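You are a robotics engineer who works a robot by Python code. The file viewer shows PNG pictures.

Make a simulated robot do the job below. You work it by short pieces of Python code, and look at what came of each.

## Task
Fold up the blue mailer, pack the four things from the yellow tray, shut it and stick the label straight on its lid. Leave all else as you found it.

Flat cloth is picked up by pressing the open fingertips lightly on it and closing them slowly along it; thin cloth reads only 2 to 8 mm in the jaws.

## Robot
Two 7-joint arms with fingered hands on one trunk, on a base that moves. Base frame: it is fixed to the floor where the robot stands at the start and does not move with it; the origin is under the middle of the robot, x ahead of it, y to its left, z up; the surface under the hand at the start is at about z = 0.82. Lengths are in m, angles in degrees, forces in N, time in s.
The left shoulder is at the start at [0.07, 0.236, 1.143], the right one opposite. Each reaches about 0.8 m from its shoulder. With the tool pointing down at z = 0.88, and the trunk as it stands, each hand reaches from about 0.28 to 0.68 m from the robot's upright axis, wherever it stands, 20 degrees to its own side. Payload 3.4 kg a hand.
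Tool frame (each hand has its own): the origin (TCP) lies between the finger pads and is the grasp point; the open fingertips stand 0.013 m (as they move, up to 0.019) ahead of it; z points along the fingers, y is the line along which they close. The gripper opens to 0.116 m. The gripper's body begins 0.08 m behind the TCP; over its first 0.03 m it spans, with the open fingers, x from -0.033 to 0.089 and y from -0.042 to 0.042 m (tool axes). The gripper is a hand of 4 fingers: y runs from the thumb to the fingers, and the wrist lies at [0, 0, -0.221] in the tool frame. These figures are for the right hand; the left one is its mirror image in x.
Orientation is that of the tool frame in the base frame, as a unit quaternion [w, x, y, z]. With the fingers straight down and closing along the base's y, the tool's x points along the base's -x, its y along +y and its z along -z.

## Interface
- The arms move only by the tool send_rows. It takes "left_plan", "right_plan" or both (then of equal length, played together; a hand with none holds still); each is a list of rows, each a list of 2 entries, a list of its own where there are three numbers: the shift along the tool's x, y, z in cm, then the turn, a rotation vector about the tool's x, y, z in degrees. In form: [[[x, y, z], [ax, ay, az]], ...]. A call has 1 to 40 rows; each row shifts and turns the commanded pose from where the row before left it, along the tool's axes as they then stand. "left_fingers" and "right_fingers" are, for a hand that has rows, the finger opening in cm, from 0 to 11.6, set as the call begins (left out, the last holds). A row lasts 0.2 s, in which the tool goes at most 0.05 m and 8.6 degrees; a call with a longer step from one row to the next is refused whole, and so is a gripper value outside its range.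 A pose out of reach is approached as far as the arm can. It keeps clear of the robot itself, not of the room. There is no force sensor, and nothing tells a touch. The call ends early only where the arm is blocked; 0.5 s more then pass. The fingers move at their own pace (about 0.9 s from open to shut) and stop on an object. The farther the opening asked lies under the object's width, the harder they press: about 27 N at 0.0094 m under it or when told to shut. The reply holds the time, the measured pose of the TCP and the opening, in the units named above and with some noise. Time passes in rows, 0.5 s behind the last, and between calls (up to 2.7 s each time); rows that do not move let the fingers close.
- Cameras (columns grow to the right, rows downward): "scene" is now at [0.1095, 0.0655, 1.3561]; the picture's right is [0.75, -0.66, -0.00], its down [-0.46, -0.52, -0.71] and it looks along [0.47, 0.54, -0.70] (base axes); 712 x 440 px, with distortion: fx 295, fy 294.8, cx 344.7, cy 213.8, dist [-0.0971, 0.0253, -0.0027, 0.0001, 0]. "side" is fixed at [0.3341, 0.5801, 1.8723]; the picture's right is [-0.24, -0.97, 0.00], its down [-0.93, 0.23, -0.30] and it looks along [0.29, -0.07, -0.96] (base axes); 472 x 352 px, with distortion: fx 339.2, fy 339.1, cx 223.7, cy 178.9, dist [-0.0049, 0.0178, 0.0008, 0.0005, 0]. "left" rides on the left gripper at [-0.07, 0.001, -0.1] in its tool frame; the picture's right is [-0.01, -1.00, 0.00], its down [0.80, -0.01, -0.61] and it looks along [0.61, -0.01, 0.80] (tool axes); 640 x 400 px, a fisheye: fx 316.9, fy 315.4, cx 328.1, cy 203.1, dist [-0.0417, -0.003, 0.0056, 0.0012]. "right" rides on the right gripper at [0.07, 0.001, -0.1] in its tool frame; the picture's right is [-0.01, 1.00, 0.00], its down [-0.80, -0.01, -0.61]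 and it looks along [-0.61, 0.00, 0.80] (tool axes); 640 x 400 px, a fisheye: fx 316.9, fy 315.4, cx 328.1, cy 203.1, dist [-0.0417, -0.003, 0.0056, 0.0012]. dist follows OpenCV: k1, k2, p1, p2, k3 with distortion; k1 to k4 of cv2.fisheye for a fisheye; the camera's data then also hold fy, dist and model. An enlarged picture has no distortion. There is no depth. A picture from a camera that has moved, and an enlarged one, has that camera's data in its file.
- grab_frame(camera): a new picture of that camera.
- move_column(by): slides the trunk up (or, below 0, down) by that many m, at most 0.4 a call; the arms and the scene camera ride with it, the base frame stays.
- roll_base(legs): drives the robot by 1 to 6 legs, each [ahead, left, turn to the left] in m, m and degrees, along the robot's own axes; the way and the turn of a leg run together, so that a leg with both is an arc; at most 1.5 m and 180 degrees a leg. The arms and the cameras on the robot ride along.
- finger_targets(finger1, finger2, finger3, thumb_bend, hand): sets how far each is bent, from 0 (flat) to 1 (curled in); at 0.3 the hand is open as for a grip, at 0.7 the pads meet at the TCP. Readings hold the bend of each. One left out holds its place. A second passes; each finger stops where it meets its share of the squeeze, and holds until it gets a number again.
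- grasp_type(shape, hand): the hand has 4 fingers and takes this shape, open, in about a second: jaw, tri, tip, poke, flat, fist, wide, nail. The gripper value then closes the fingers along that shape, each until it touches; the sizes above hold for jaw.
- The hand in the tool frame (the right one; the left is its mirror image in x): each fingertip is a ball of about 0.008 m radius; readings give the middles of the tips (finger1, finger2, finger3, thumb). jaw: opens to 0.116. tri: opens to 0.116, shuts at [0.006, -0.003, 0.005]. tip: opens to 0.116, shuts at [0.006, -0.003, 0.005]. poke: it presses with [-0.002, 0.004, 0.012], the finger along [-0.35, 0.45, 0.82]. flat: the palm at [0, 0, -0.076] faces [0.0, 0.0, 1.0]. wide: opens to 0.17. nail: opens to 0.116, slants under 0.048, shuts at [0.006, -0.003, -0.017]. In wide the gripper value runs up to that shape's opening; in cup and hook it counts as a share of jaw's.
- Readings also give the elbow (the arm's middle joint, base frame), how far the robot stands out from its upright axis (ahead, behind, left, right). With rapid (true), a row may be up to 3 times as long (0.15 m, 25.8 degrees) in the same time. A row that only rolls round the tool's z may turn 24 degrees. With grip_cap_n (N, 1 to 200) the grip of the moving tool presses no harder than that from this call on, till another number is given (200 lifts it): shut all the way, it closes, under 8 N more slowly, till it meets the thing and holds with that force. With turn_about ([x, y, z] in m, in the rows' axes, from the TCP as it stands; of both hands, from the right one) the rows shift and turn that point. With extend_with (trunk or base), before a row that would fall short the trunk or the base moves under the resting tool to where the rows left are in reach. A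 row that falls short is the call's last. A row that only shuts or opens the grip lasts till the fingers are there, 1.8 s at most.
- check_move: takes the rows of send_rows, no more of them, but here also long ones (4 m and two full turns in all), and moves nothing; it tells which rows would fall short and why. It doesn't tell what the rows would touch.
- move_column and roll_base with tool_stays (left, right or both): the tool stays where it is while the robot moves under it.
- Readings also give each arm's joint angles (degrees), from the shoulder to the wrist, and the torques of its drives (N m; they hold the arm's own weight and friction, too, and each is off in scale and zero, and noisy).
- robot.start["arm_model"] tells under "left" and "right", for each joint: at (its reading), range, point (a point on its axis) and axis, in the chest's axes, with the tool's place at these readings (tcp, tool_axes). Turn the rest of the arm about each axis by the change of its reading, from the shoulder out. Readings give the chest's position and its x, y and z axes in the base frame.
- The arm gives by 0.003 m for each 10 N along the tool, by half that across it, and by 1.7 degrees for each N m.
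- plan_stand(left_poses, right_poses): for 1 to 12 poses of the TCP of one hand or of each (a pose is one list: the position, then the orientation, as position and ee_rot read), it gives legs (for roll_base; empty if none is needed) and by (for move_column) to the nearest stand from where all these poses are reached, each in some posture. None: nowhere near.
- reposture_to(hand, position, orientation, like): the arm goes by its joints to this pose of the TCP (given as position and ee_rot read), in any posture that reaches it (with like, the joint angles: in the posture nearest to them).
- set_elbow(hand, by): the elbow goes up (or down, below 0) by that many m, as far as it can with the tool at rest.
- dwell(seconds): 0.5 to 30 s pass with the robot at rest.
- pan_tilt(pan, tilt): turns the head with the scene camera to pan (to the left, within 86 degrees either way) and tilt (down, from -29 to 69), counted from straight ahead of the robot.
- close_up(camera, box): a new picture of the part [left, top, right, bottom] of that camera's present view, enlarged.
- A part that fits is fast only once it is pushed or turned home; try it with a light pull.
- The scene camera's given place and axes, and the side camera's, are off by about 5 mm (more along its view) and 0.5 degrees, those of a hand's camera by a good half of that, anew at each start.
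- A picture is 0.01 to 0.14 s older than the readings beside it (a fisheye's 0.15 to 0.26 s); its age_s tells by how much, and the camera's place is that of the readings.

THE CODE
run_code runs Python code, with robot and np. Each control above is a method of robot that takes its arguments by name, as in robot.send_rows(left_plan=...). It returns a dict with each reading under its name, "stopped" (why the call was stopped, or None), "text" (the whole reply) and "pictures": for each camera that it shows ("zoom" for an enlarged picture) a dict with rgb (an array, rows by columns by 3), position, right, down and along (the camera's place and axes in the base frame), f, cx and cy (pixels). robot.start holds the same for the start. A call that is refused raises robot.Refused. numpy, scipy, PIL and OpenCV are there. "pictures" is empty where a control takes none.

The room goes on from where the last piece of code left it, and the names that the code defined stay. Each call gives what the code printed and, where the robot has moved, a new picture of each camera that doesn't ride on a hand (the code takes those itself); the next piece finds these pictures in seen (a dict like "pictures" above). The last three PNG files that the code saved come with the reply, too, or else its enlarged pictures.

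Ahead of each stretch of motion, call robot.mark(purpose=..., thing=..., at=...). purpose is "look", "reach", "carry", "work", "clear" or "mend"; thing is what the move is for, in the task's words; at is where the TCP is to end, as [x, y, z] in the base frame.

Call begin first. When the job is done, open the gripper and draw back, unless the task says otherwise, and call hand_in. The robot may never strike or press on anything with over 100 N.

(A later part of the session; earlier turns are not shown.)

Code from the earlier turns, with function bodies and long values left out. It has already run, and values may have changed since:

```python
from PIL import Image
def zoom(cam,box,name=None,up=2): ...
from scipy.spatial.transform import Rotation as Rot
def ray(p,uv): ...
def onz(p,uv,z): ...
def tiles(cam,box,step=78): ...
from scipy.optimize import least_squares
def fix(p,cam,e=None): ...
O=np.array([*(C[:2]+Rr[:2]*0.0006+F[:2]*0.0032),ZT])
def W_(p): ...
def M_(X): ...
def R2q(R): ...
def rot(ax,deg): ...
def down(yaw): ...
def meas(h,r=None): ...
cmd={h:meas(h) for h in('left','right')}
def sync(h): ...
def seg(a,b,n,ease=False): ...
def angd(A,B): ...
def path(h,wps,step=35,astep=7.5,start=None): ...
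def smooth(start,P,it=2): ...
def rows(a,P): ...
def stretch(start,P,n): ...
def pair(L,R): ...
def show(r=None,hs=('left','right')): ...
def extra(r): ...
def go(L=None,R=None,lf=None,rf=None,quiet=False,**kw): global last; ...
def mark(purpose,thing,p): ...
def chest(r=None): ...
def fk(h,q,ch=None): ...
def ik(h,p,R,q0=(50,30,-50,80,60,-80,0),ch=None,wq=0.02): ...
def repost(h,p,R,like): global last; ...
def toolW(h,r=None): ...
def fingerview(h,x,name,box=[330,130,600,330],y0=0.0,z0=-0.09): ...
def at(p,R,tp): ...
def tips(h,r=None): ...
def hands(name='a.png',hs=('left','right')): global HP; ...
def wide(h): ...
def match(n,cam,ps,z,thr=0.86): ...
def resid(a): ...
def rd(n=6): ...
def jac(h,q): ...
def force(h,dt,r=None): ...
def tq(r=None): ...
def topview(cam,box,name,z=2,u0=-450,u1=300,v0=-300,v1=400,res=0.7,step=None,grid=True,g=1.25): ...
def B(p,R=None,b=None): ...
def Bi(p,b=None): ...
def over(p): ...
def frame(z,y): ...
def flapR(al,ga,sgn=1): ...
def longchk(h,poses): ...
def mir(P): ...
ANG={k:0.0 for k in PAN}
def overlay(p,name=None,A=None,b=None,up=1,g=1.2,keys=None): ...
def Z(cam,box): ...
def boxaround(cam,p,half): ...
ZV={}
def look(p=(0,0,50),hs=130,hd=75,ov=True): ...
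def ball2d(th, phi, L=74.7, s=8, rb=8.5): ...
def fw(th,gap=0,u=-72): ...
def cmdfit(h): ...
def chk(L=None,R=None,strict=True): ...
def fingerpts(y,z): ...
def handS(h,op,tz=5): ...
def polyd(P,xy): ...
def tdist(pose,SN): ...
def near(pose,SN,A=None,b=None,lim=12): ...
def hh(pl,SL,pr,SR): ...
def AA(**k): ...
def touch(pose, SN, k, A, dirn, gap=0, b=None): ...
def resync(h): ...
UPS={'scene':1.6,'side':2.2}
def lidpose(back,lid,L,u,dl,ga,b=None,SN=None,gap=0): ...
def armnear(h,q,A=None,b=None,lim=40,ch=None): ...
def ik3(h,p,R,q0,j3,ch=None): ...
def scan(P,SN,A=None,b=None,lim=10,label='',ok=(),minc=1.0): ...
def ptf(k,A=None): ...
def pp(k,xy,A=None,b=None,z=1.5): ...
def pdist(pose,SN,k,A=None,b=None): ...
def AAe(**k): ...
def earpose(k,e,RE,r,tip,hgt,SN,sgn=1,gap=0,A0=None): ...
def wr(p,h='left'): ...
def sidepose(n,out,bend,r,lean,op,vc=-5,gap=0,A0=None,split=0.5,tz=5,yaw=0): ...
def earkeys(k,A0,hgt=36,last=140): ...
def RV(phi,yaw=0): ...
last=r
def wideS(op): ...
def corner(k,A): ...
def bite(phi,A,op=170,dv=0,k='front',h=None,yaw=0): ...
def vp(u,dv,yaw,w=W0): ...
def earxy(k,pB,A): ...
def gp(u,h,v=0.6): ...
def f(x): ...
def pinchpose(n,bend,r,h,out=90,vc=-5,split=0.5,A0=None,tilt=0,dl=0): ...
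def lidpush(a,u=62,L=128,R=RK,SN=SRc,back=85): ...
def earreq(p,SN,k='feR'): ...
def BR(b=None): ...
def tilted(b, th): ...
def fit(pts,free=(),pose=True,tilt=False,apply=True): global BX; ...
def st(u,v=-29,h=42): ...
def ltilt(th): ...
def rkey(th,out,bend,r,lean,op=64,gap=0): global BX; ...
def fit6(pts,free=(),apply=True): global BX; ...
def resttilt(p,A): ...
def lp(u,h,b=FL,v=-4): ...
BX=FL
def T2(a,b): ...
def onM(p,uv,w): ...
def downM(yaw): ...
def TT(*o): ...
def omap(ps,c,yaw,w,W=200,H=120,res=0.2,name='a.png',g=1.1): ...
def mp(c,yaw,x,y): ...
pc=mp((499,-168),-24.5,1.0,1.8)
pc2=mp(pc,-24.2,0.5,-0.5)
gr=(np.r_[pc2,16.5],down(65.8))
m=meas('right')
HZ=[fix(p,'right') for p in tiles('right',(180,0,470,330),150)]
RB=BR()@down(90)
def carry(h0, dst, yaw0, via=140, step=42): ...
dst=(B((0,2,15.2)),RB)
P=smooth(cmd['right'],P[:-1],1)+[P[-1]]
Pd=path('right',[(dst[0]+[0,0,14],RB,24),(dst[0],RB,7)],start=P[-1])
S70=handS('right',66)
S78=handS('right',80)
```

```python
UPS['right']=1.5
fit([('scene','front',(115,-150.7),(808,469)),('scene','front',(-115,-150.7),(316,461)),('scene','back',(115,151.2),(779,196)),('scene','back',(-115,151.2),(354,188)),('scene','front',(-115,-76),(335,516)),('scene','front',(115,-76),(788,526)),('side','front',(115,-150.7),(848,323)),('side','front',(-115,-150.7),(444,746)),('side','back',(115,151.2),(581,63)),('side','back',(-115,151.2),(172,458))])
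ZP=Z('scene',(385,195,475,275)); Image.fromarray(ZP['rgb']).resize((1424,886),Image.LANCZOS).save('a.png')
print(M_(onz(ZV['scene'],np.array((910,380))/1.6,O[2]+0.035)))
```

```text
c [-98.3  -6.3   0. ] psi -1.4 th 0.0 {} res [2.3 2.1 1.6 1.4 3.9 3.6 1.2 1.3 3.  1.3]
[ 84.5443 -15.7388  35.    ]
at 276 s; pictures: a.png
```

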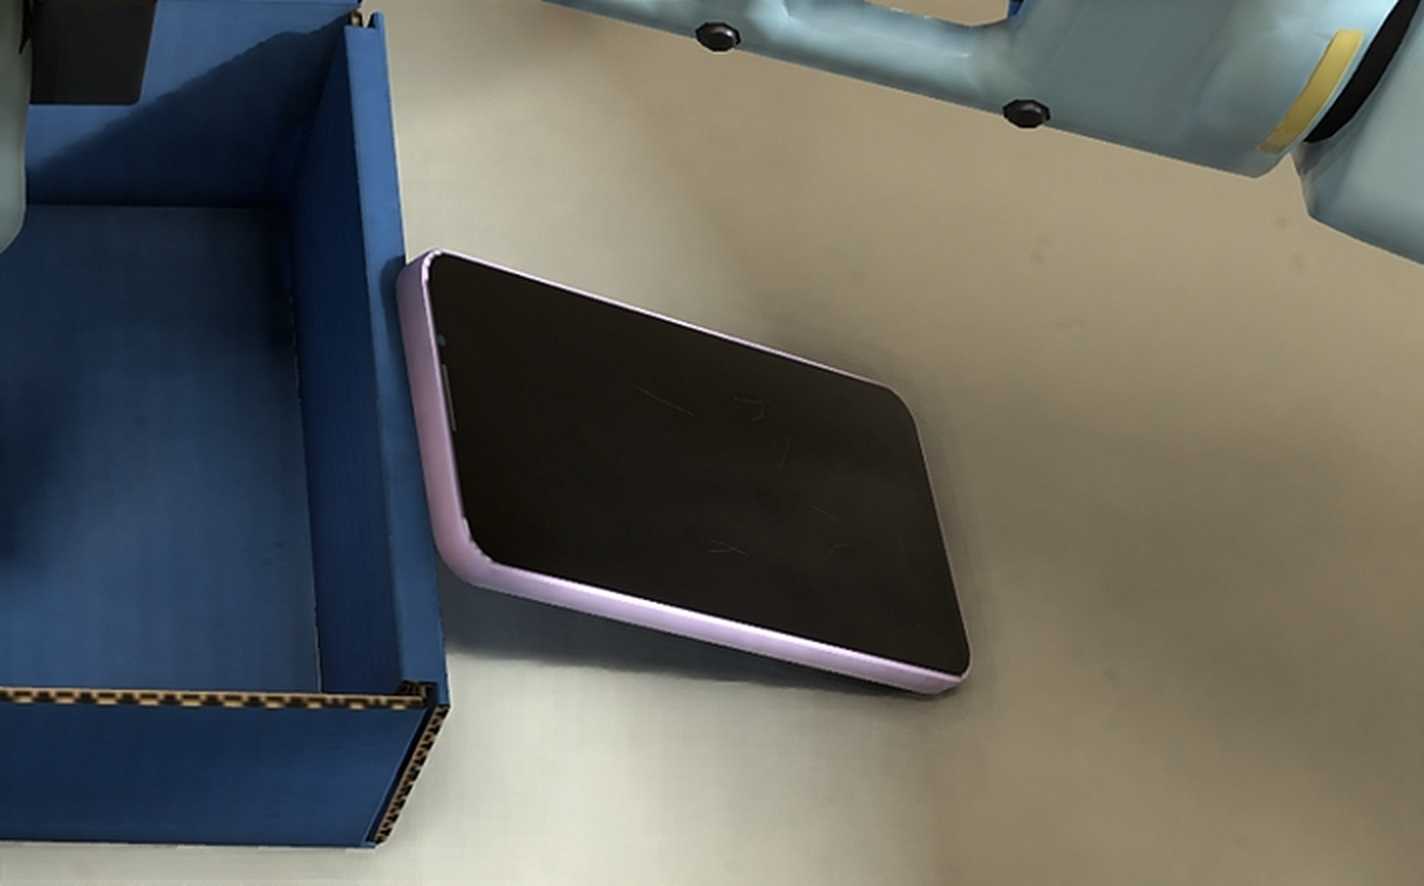

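```python
def rectfit(obs,L,Wd,x0):
    # obs: (picture, corner signs (sx,sy), pixel, up); pose: centre, rotvec
    def f(x):
        R=Rot.from_rotvec(x[3:]).as_matrix(); o=[]
        for p,s,px,up in obs:
            oo,d=ray(p,(np.array(px)+.5)/up-.5); o.append(np.cross(d,W_(x[:3]+R@[s[0]*L/2,s[1]*Wd/2,0])-oo)*1000)
        return np.concatenate(o)
    s=least_squares(f,x0); R=Rot.from_rotvec(s.x[3:]).as_matrix()
    print('centre',s.x[:3].round(1),'x',R[:,0].round(3),'y',R[:,1].round(3),'res',np.linalg.norm(s.fun.reshape(-1,3),axis=1).round(1)); return s.x[:3],R
pcn,pR=rectfit([(ZP,(-1,1),(425,246),2),(ZP,(1,1),(908,389),2),(ZP,(1,-1),(976,682),2),(ZP,(-1,-1),(470,556),2)],145,69.5,[85,-15,40,0,0.5,0])
for s in((-1,1),(1,1),(1,-1),(-1,-1)): print(np.round(Bi(pcn+pR@[s[0]*72.5,s[1]*34.7,-8]),1))
print(np.degrees(np.arcsin(-pR[2,0])))
```

```text
centre [ 90.9 -11.3  27.3] x [ 0.854  0.043 -0.518] y [-0.026  0.999  0.04 ] res [0.4 0.4 0.4 0.3]
[121.5  29.7  59.5]
[245.1  39.  -15.7]
[248.6 -30.3 -18.5]
[125.  -39.6  56.7]
31.228887777434252
at 276 s; pictures: none, as the robot has not moved
```

```python
cam=M_(np.array(ZP['position'])); d=(cam-pcn)/np.linalg.norm(cam-pcn); pcn2=pcn+21*d
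yv=pR[:,1].copy(); yv[2]=0; yv/=np.linalg.norm(yv); RPH=frame(-pR[:,2],yv); RPH=frame(RPH[:,2]-yv*(RPH[:,2]@yv),yv); nrm=-RPH[:,2]
print(pcn2.round(1),nrm.round(3),yv.round(3))
hov=(pcn2+42*nrm,RPH)
P=path('right',[(np.array([-85,-5,122.]),cmd['right'][1]),(np.array([30,-12,135.]),Rot.from_matrix([cmd['right'][1],RPH]).mean().as_matrix()),(pcn2+72*nrm,RPH),hov],step=34); P=P[:1]+smooth(P[0],P[1:],1)
scan(P[:2],handS('right',30),ANG,label='a'); scan(P[2:],handS('right',96),ANG,label='b')
chk(None,P)
mark('mend','phone',pcn2)
go(None,P[:2],quiet=True); go(None,P[2:]+[hov],rf=96)
ZH=Z('right',(170,0,480,330)); Image.fromarray(ZH['rgb']).resize((1280,1280),Image.LANCZOS).save('a.png')
ZS=Z('side',(215,195,300,265)); Image.fromarray(ZS['rgb']).resize((944,702),Image.LANCZOS).save('b.png')
```

```text
[ 84.9 -20.5  45.3] [0.519 0.014 0.855] [-0.026  1.     0.   ]
a {}
b {}
10 rows: every row is in reach
  >> right joints allow a turn about the tool's z of: [110.0, -240.0]
  >> right joints allow a turn about the tool's z of: [150.0, -190.0]
left at [-335.5  -70.7  149.5] err [-0.1  0.3 -1.7] ang 0.0 open 20.9 q [21.2, 82.0, -34.5, 124.6, 101.2, -65.7, -57.2] tq [6.12, 6.42, 6.16, 1.17, 0.24, 0.26, -0.09]
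right at [106.4 -20.   80.6] err [-0.4 -0.2 -0.6] ang 0.3 open 94.2 q [43.8, 68.3, -63.5, 106.0, 98.7, -62.4, 23.7] tq [8.1, 3.8, 5.63, 0.99, 0.53, 0.14, 0.07]
at 280 s; pictures: scene, side, a.png, b.png
```

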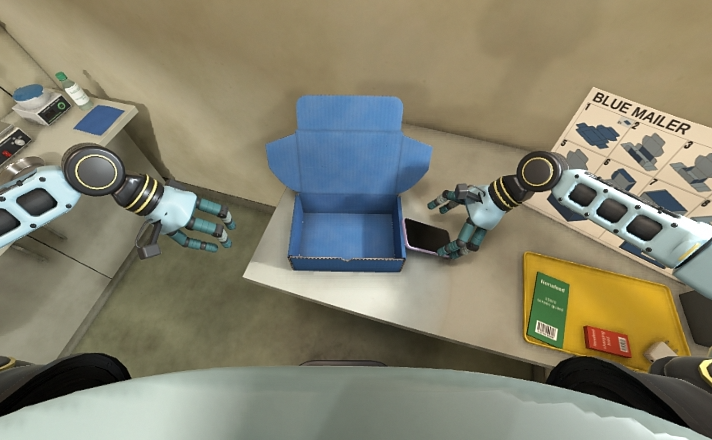

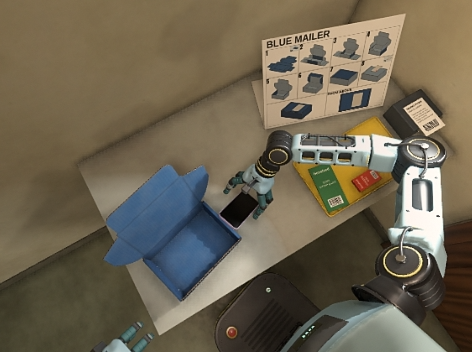

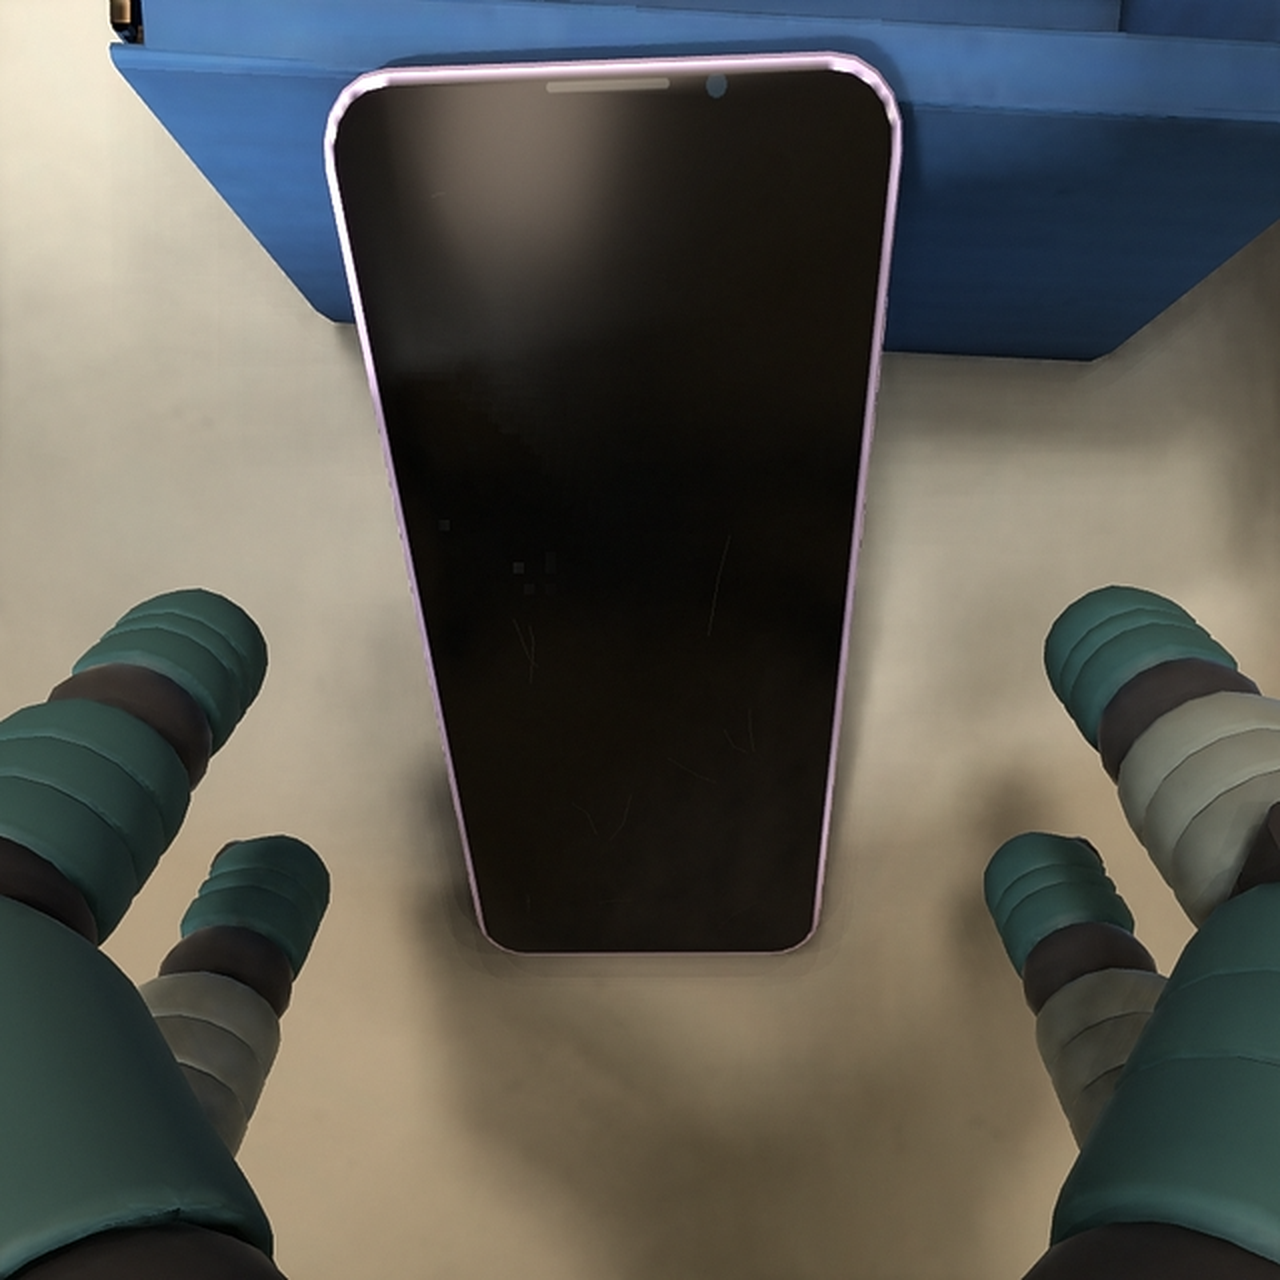

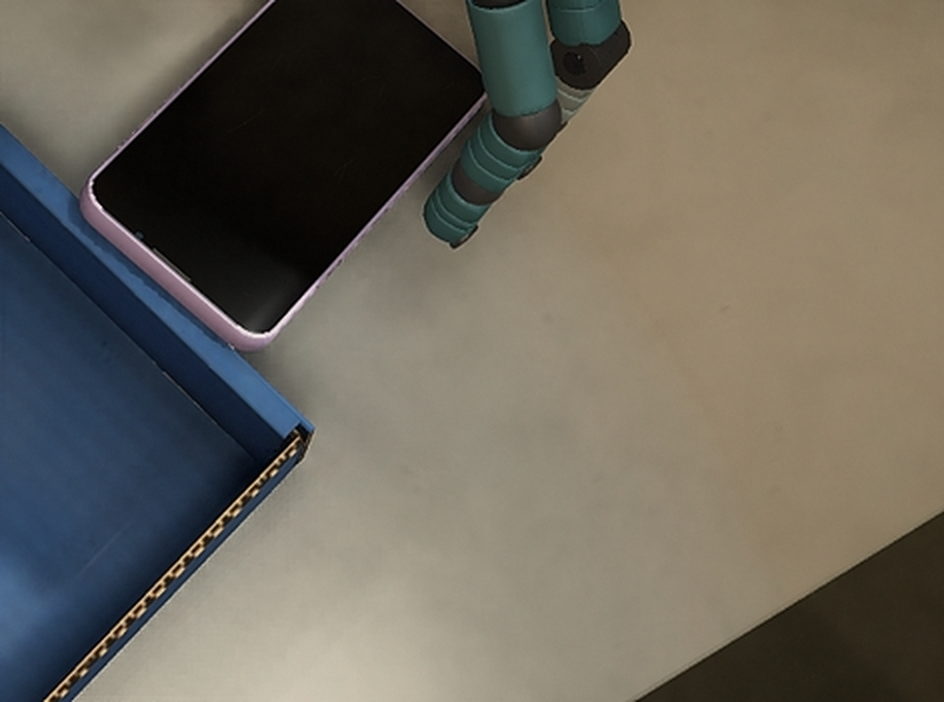

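```python
import inspect
ZH=Z('right',(120,0,540,400))
Image.fromarray(ZH['rgb']).resize((ZH['rgb'].shape[1]*2,ZH['rgb'].shape[0]*2),Image.LANCZOS).save('a.png')
ZS=Z('side',boxaround('side',np.array([60,-20,40.]),45))
Image.fromarray(ZS['rgb']).resize((ZS['rgb'].shape[1]*2,ZS['rgb'].shape[0]*2),Image.LANCZOS).save('b.png')
ZC=Z('scene',boxaround('scene',np.array([60,-20,40.]),90))
Image.fromarray(ZC['rgb']).resize((ZC['rgb'].shape[1]*2,ZC['rgb'].shape[0]*2),Image.LANCZOS).save('c.png')
print(ZH['rgb'].shape,ZS['rgb'].shape,ZC['rgb'].shape); show(); print(tips('right'))
```

```text
(640, 640, 3) (351, 472, 3) (443, 712, 3)
left at [-335.5  -70.7  149.5] err [-0.1  0.3 -1.7] ang 0.0 open 20.9 q [21.2, 82.0, -34.5, 124.6, 101.2, -65.7, -57.2] tq [6.12, 6.42, 6.16, 1.17, 0.24, 0.26, -0.09]
right at [106.4 -20.   80.6] err [-0.4 -0.2 -0.6] ang 0.3 open 94.2 q [43.8, 68.3, -63.5, 106.0, 98.7, -62.4, 23.7] tq [8.1, 3.8, 5.63, 0.99, 0.53, 0.14, 0.07]
[[ 85.7  34.6  86.6]
 [119.1  35.7  68.1]
 [122.  -75.9  66. ]
 [ 90.  -74.8  86.6]]
at 280 s; pictures: a.png, b.png, c.png
```

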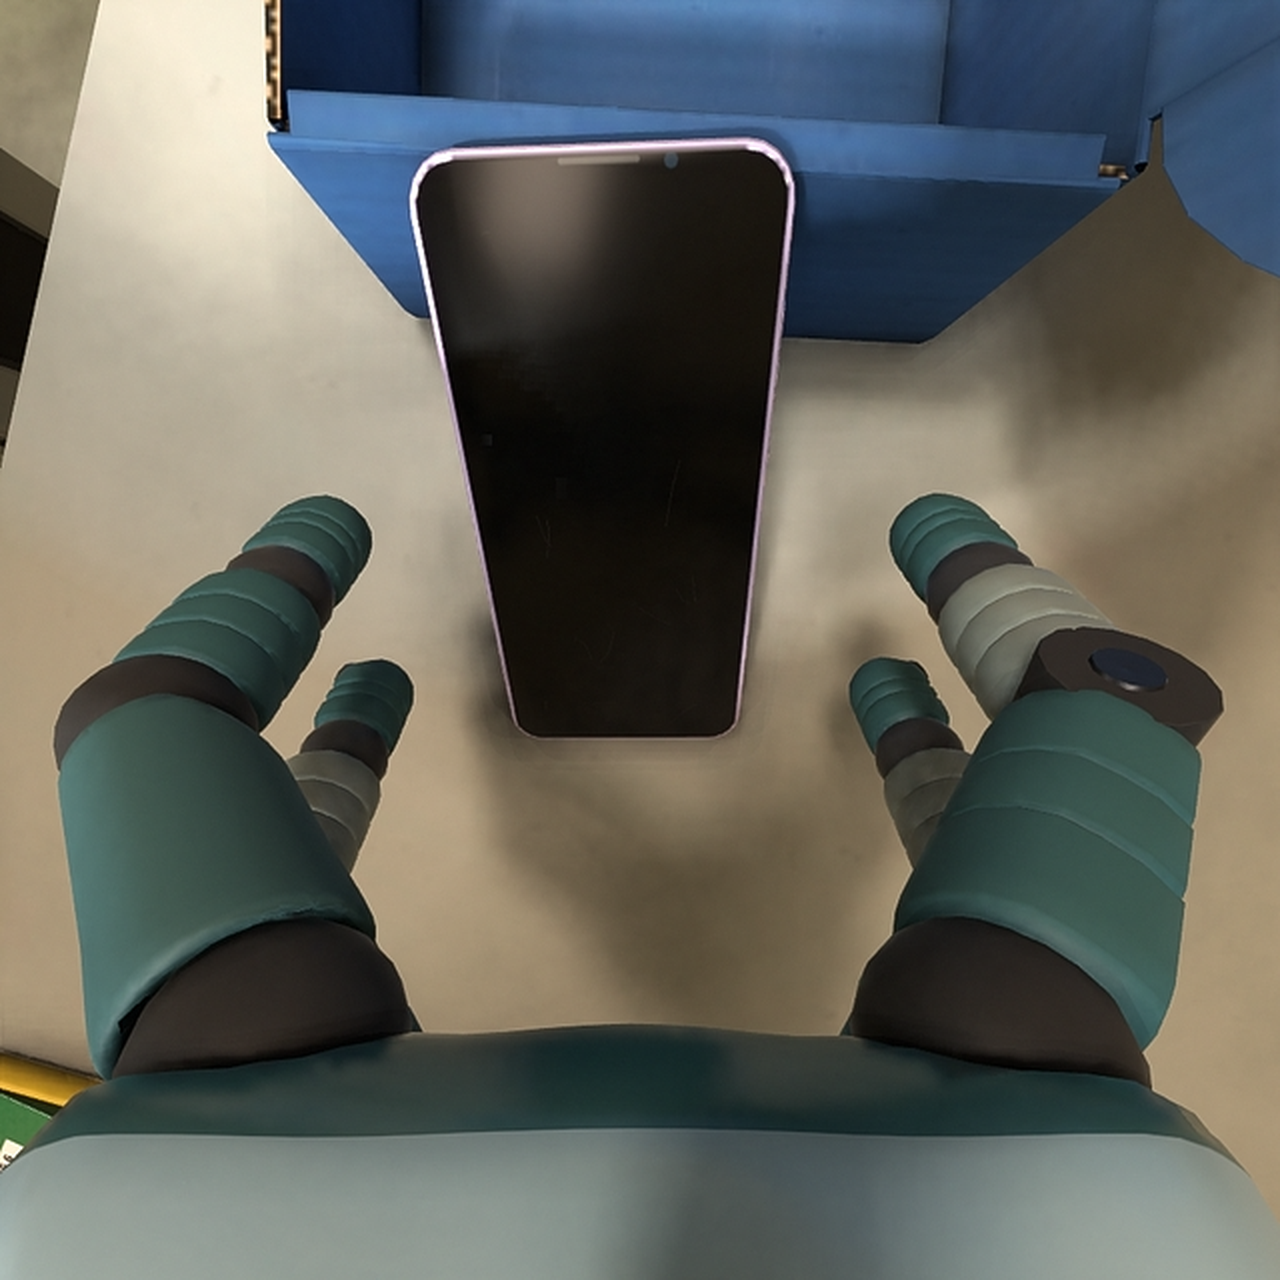

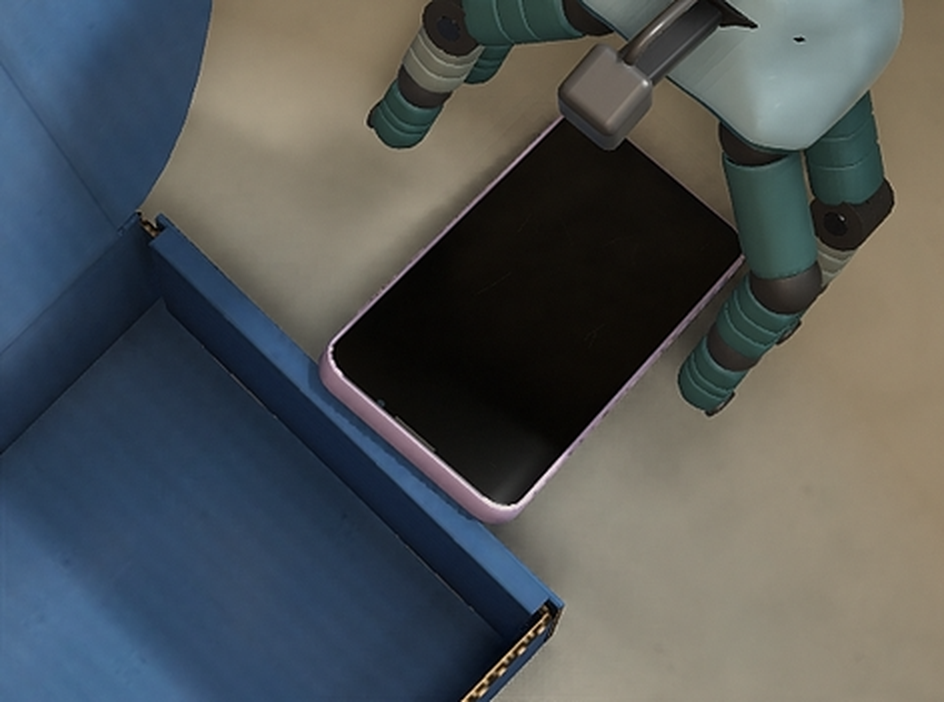

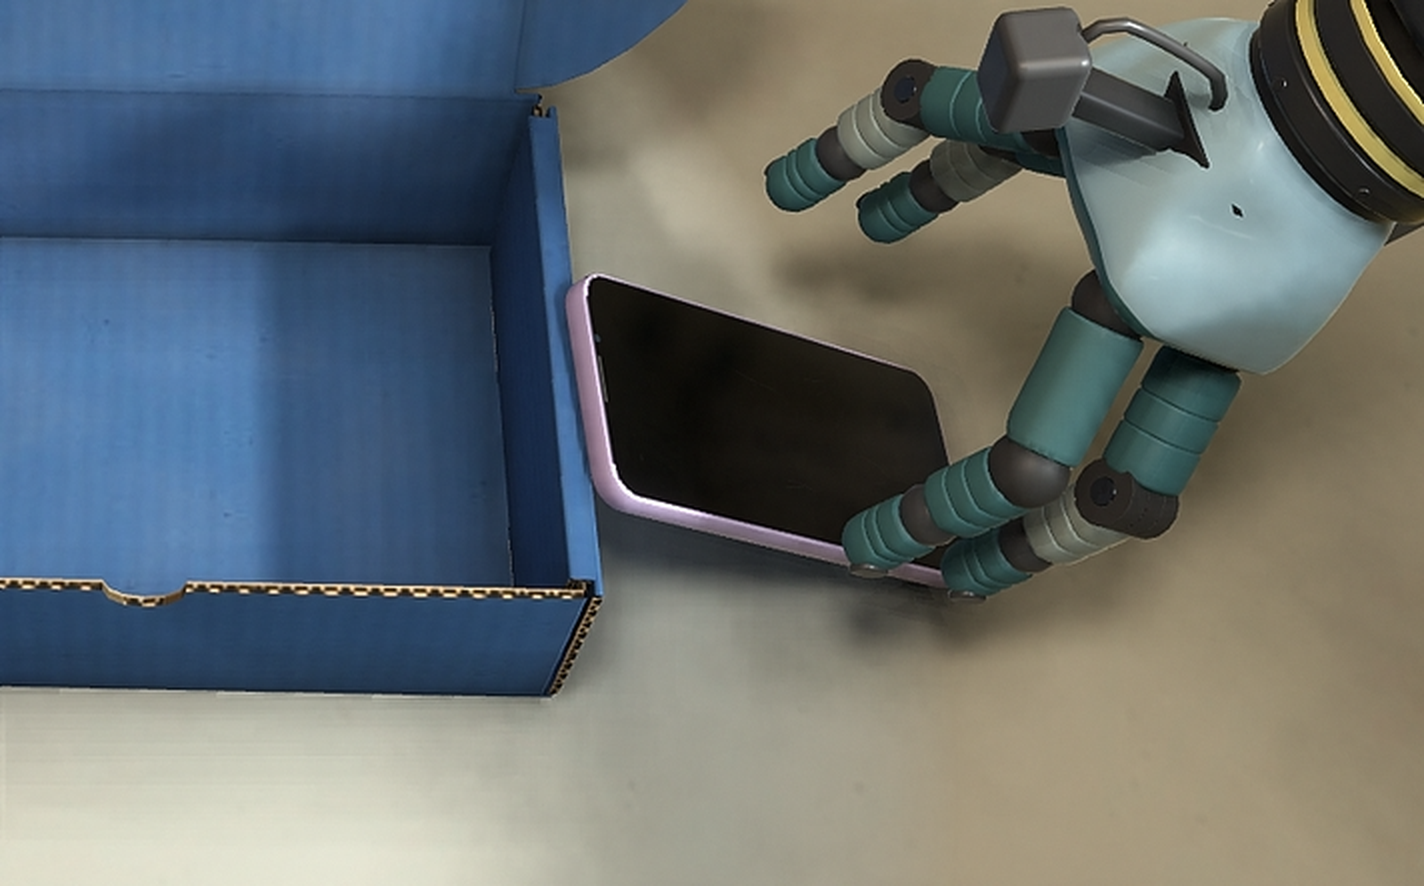

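```python
x0=np.r_[pcn2,Rot.from_matrix(RPH).as_rotvec()]
obs=[(ZH,(1,-1),(405,153),2),(ZH,(1,1),(798,145),2),(ZH,(-1,-1),(517.5,739),2),(ZH,(-1,1),(737,739),2),
     (ZC,(1,1),(586,272),2),(ZC,(1,-1),(617,503),2),(ZC,(-1,1),(928,373),2),
     (ZS,(1,1),(322,358),2),(ZS,(1,-1),(512,515),2),(ZS,(-1,-1),(750,243),2)]
c1,R1=rectfit(obs[:4],145,69.5,x0)
c2,R2=rectfit(obs,145,69.5,x0)
p,R=meas('right')
for c,Rr in((c1,R1),(c2,R2)):
    print((R.T@(c-p)).round(1), np.degrees(Rot.from_matrix(R.T@Rr).as_rotvec()).round(1))
print(robot.start['text'][:3000])
print(last['text'])
```

```text
centre [ 83.3 -23.4  48.4] x [-0.859 -0.046  0.51 ] y [-0.031  0.999  0.039] res [0.5 0.4 0.2 0.1]
centre [ 84.4 -23.5  48.8] x [-0.842 -0.057  0.537] y [-0.036  0.998  0.05 ] res [2.3 0.1 0.9 0.8 1.1 1.1 0.9 1.7 2.1 1.3]
[ 3.2 -2.8 39.5] [-1.7 -0.5 -1.1]
[ 2.4 -2.9 38.6] [-2.   1.4 -1.7]
time_s: 0.0
left_position: [0.1836, 0.5728, 1.0389]
left_ee_rot: [-0.001, 0.001, 1.0, 0.0]
left_opening: 0.1159
left_shape: jaw
left_bend: [0.3, 0.3, 0.3, 0.3]
left_fingertips: [[-0.0195, 0.0665, 0.0057], [0.0188, 0.0664, 0.0049], [0.0185, -0.0658, 0.0045], [-0.0191, -0.0662, 0.0054]]
left_joint angles: [106.3, 8.8, 75.0, 111.5, -109.4, -95.1, -33.4]
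left_joint torques: [7.8, -2.83, -5.41, -1.39, -0.08, 0.0, -0.06]
left_elbow: [0.3238, 0.3054, 1.2273]
right_position: [0.4612, 0.0472, 1.0394]
right_ee_rot: [-0.001, 0.0, 1.0, -0.001]
right_opening: 0.116
right_shape: jaw
right_bend: [0.3, 0.3, 0.3, 0.3]
right_fingertips: [[0.0189, 0.0666, 0.005], [-0.0193, 0.0658, 0.0051], [-0.0189, -0.0658, 0.0047], [0.0189, -0.0658, 0.0051]]
right_joint angles: [86.2, -0.4, -62.5, 74.8, 78.1, -115.3, -18.5]
right_joint torques: [12.05, -1.3, 4.93, 0.47, 0.24, -0.01, -0.02]
right_elbow: [0.3432, -0.2085, 1.1395]
trunk travel left (down, up): [-0.65, 0.29]
robot x, y, heading: [0.003, 0.0031, 0.1]
stands out: [0.506, 0.263, 0.65, 0.297]
chest position: [0.0022, 0.0018, 1.1424]
chest axes: [[1.0, 0.0, -0.0027], [0.0, 1.0, -0.0016], [0.0027, 0.0016, 1.0]]
head pan, tilt: [48.6, 44.2]
time_s: 279.6
left_position: [0.2675, 0.8067, 0.967]
left_ee_rot: [0.247, 0.926, 0.276, 0.072]
left_opening: 0.0209
left_shape: jaw
left_bend: [0.63, 0.63, 0.63, 0.63]
left_fingertips: [[-0.0189, 0.0179, 0.0048], [0.0193, 0.0173, 0.0046], [0.0189, -0.0176, 0.0051], [-0.0194, -0.018, 0.0045]]
left_joint angles: [21.2, 82.0, -34.5, 124.6, 101.2, -65.7, -57.2]
left_joint torques: [6.12, 6.42, 6.16, 1.17, 0.24, 0.26, -0.09]
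left_elbow: [-0.0962, 0.9059, 1.2003]
right_position: [0.5513, 0.4642, 0.8981]
right_ee_rot: [-0.237, 0.446, 0.854, 0.126]
right_opening: 0.0942
right_shape: wide
right_bend: [0.37, 0.37, 0.37, 0.38]
right_fingertips: [[0.0193, 0.0553, 0.0049], [-0.0189, 0.0553, 0.0034], [-0.0194, -0.0563, 0.0051], [0.0186, -0.0542, 0.004]]
right_joint angles: [43.8, 68.3, -63.5, 106.0, 98.7, -62.4, 23.7]
right_joint torques: [8.1, 3.8, 5.63, 0.99, 0.53, 0.14, 0.07]
right_elbow: [0.4841, 0.1056, 1.164]
right joints allow a turn about the tool's z of: [150.0, -190.0]
trunk travel left (down, up): [-0.75, 0.19]
robot x, y, heading: [0.0817, 0.4186, 32.8]
stands out: [0.49, 0.263, 0.574, 0.551]
chest position: [0.0828, 0.4207, 1.2433]
chest axes: [[0.8417, 0.5399, -0.0019], [-0.5399, 0.8417, -0.0001], [0.0016, 0.0011, 1.0]]
head pan, tilt: [0.1, 57.9]
at 280 s; pictures: none, as the robot has not moved
```

```python
p,R=meas('right')
RG=R@Rot.from_rotvec(np.radians([-1.8,0.3,-1.3])).as_matrix()
ctop=p+R@np.array([2.8,-2.9,39.0])
g=at(ctop,RG,(0,0,-2.5)); g=(g[0]+np.array([0.3,0,0.6]),RG)
print(g[0])
P=path('right',[(g[0]-RG[:,2]*12,RG,18),(g[0],RG,8)])
chk(R=P)
mark('mend','phone',g[0])
go(R=P,quiet=True)
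t0=tq()
go(R=[g],rf=0,grip_cap_n=12)
print(np.round(np.array(last['right_fingertips'])*1000,1),last['right_bend'])
ZH=Z('right',(120,0,540,400))
Image.fromarray(ZH['rgb']).resize((960,960),Image.LANCZOS).save('a.png')
ZC=Z('scene',boxaround('scene',np.array([70,-20,40.]),60))
Image.fromarray(ZC['rgb']).resize((ZC['rgb'].shape[1]*2,ZC['rgb'].shape[0]*2),Image.LANCZOS).save('c.png')
```

```text
[ 82.8831 -23.4378  47.1234]
4 rows: every row is in reach
  >> right joints allow a turn about the tool's z of: [140.0, -190.0]
  >> right joints allow a turn about the tool's z of: [140.0, -190.0]
left at [-335.5  -70.7  149.5] err [-0.1  0.3 -1.7] ang 0.0 open 20.9 q [21.1, 82.0, -34.5, 124.6, 101.2, -65.7, -57.2] tq [6.15, 6.5, 6.29, 1.48, 0.23, 0.25, -0.13]
right at [ 83.4 -26.1  49.4] err [ 0.5 -2.7  2.3] ang 0.4 open 65.4 q [40.6, 65.0, -65.6, 105.8, 93.2, -56.3, 24.5] tq [7.56, 4.6, 5.26, 1.57, 0.64, 0.41, -0.03]
[[ 18.4  41.2   5. ]
 [-19.4  40.9   4.3]
 [-18.8 -40.9   5.4]
 [ 17.8 -39.6   4.9]] [0.47, 0.47, 0.47, 0.48]
at 283 s; pictures: scene, side, a.png, c.png
```

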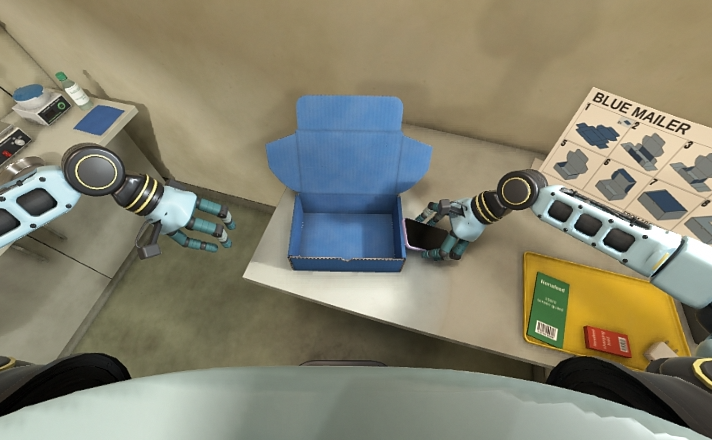

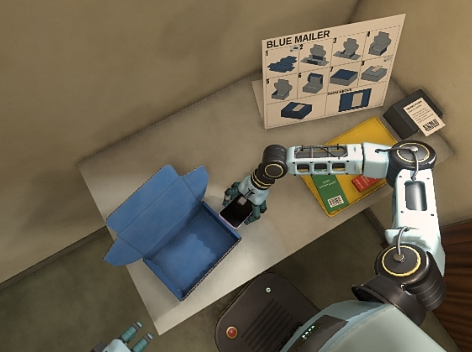

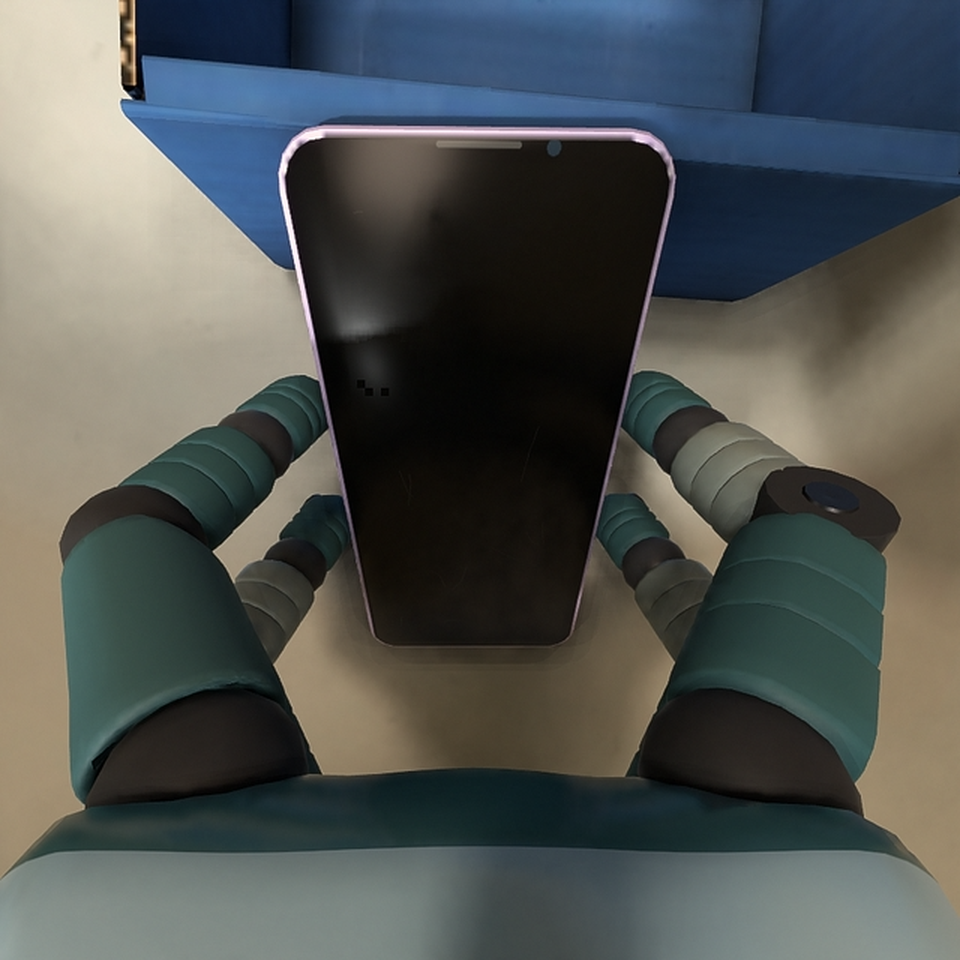

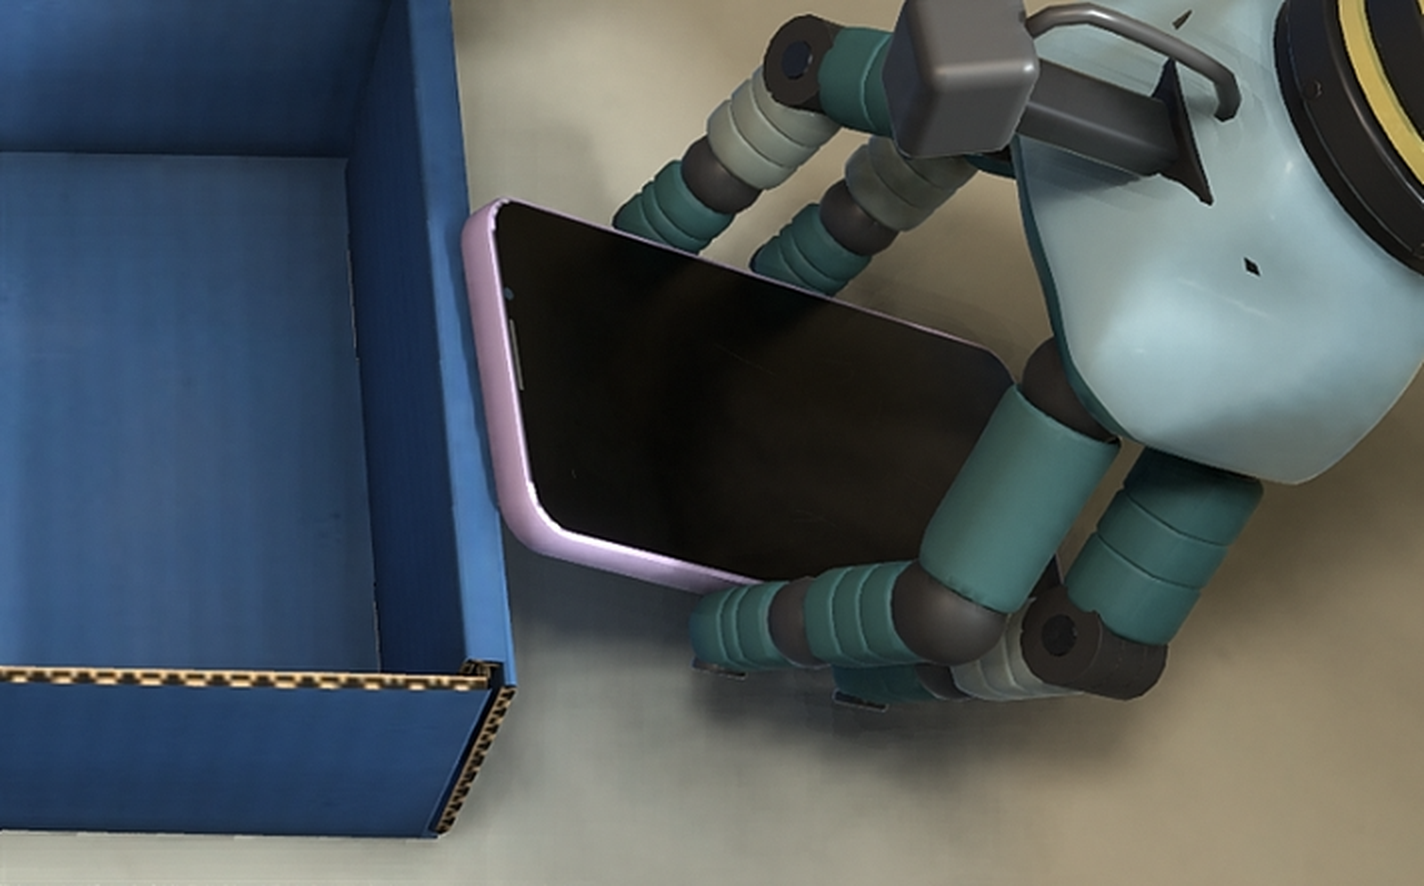

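```python
print(force('right',tq()['right']-t0['right']))
obs=[(ZH,(1,-1),(270,130),1.5),(ZH,(1,1),(686,135),1.5),(ZH,(-1,-1),(376,645),1.5),(ZH,(-1,1),(573,646),1.5)]
c1,R1=rectfit(obs,145,69.5,x0)
p,R=meas('right'); print((R.T@(c1-p)).round(1), np.degrees(Rot.from_matrix(R.T@R1).as_rotvec()).round(1))
print(BX,ANG)
look((0,0,40),120,60)
```

```text
[-0.3  0.3 -2. ]
centre [ 85.2 -23.8  48.4] x [-0.851 -0.045  0.523] y [-0.026  0.999  0.045] res [0.2 0.3 0.2 0.3]
[-2.2  2.2  0. ] [-0.4  0.2  0.6]
{'psi': np.float64(-1.405892553650955), 'th': 0, 'c': array([-98.2698,  -6.298 ,   0.    ])} {'base': 0.0, 'front': np.float64(89.48257460596287), 'back': np.float64(85.49069900742954), 'lid': np.float64(-21.4805645792686), 'tuck': 0.0, 'feR': 90, 'beR': 90, 'flR': np.float64(-0.38784739652170264), 'outR': 90, 'spR': 90, 'inR': 90, 'feL': 90, 'beL': 90, 'flL': np.float64(0.8258259049294119), 'outL': 90, 'spL': 90, 'inL': 90}
at 283 s; pictures: a.png, b.png
```

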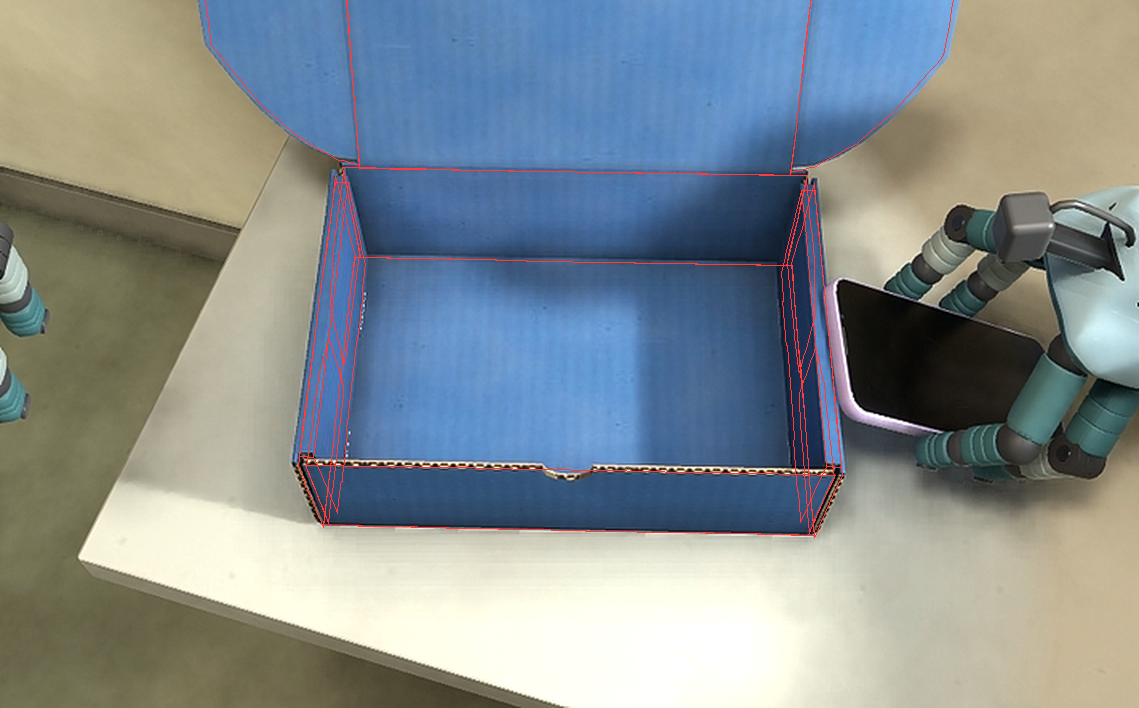

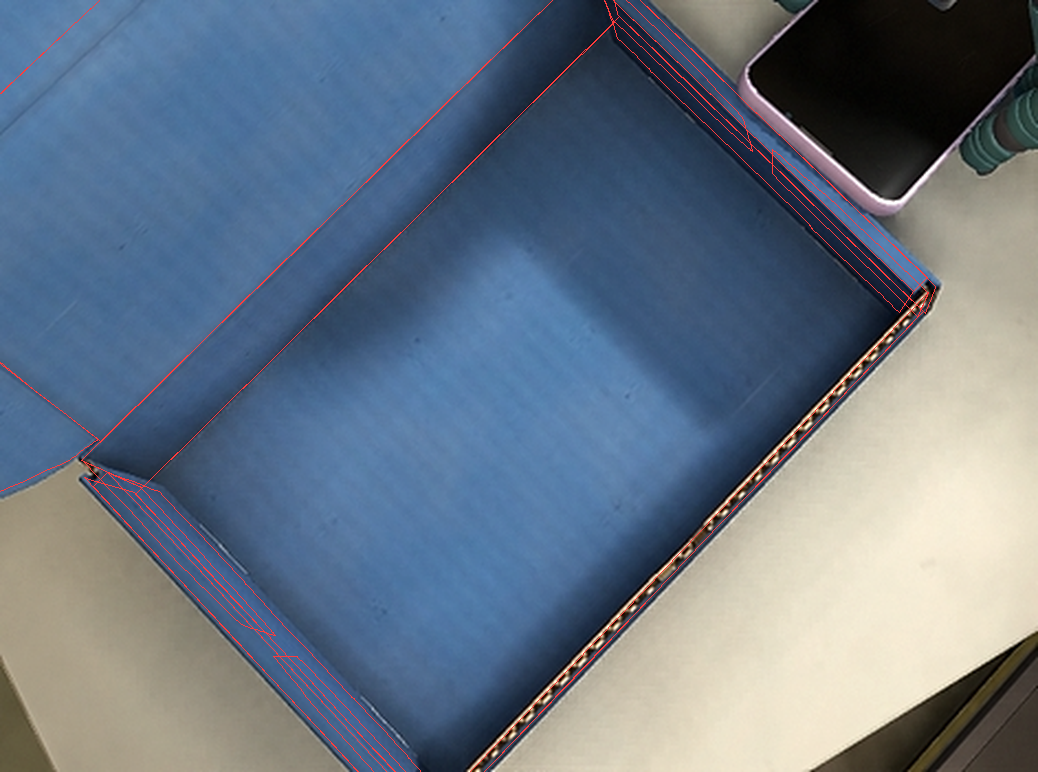

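```python
RB=BR()@down(90)
def sl(R0,R1,f): return (Rot.from_matrix(R0)*Rot.from_rotvec(f*Rot.from_matrix(R0.T@R1).as_rotvec())).as_matrix()
g=cmd['right']; dst=B((0,1,15.3))
W1=[(g[0]+np.array([4,0,9]),RG,9),(g[0]+np.array([8,1,26]),sl(RG,RB,.2),18),(g[0]+np.array([2,4,48]),sl(RG,RB,.45),26)]
P1=path('right',W1)
W2=[(np.array([62,-15,108.]),sl(RG,RB,.7),28),(np.array([0,-9,112.]),RB,33),(dst*[1,1,0]+[28,0,110],RB,36),(dst*[1,1,0]+[4,0,96],RB,30),(dst*[1,1,0]+[0,0,70],RB,28),(dst*[1,1,0]+[0,0,28],RB,22),(dst,RB,7)]
P2=path('right',W2,start=P1[-1])
SN=handS('right',66)
scan(P1+P2,SN,lim=20,ok=('base',))
chk(R=P1+P2)
mark('carry','phone',dst)
go(R=P1)
print(np.round(np.array(last['right_fingertips'])*1000,1))
ZH=Z('right',(120,0,540,400))
Image.fromarray(ZH['rgb']).resize((960,960),Image.LANCZOS).save('a.png')
```

```text
{'front': (11.1, 'f3.6', 16), 'back': (12.8, 'f1.6', 16), 'lid': (16.4, 'f1.6', 14), 'base': (-0.7, 'f1.16', 16), 'table': (2.3, 'f1.16', 16)}
17 rows: every row is in reach
  >> right joints allow a turn about the tool's z of: [130.0, -210.0]
left at [-335.6  -70.7  149.4] err [-0.2  0.4 -1.8] ang 0.0 open 20.9 q [21.1, 82.0, -34.6, 124.6, 101.1, -65.6, -57.2] tq [5.58, 6.55, 6.16, 1.41, 0.26, 0.27, -0.13]
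right at [ 84.4 -20.9  94.1] err [-0.5 -1.5 -1. ] ang 0.5 open 63.6 q [51.4, 62.9, -67.7, 113.9, 80.7, -71.8, 44.7] tq [9.14, 2.47, 6.08, 0.99, 0.57, 0.28, 0.0]
[[ 19.7  41.2   4.8]
 [-18.8  40.6   4.9]
 [-19.5 -40.1   5.1]
 [ 18.6 -39.4   4.6]]
at 284 s; pictures: scene, side, a.png
```

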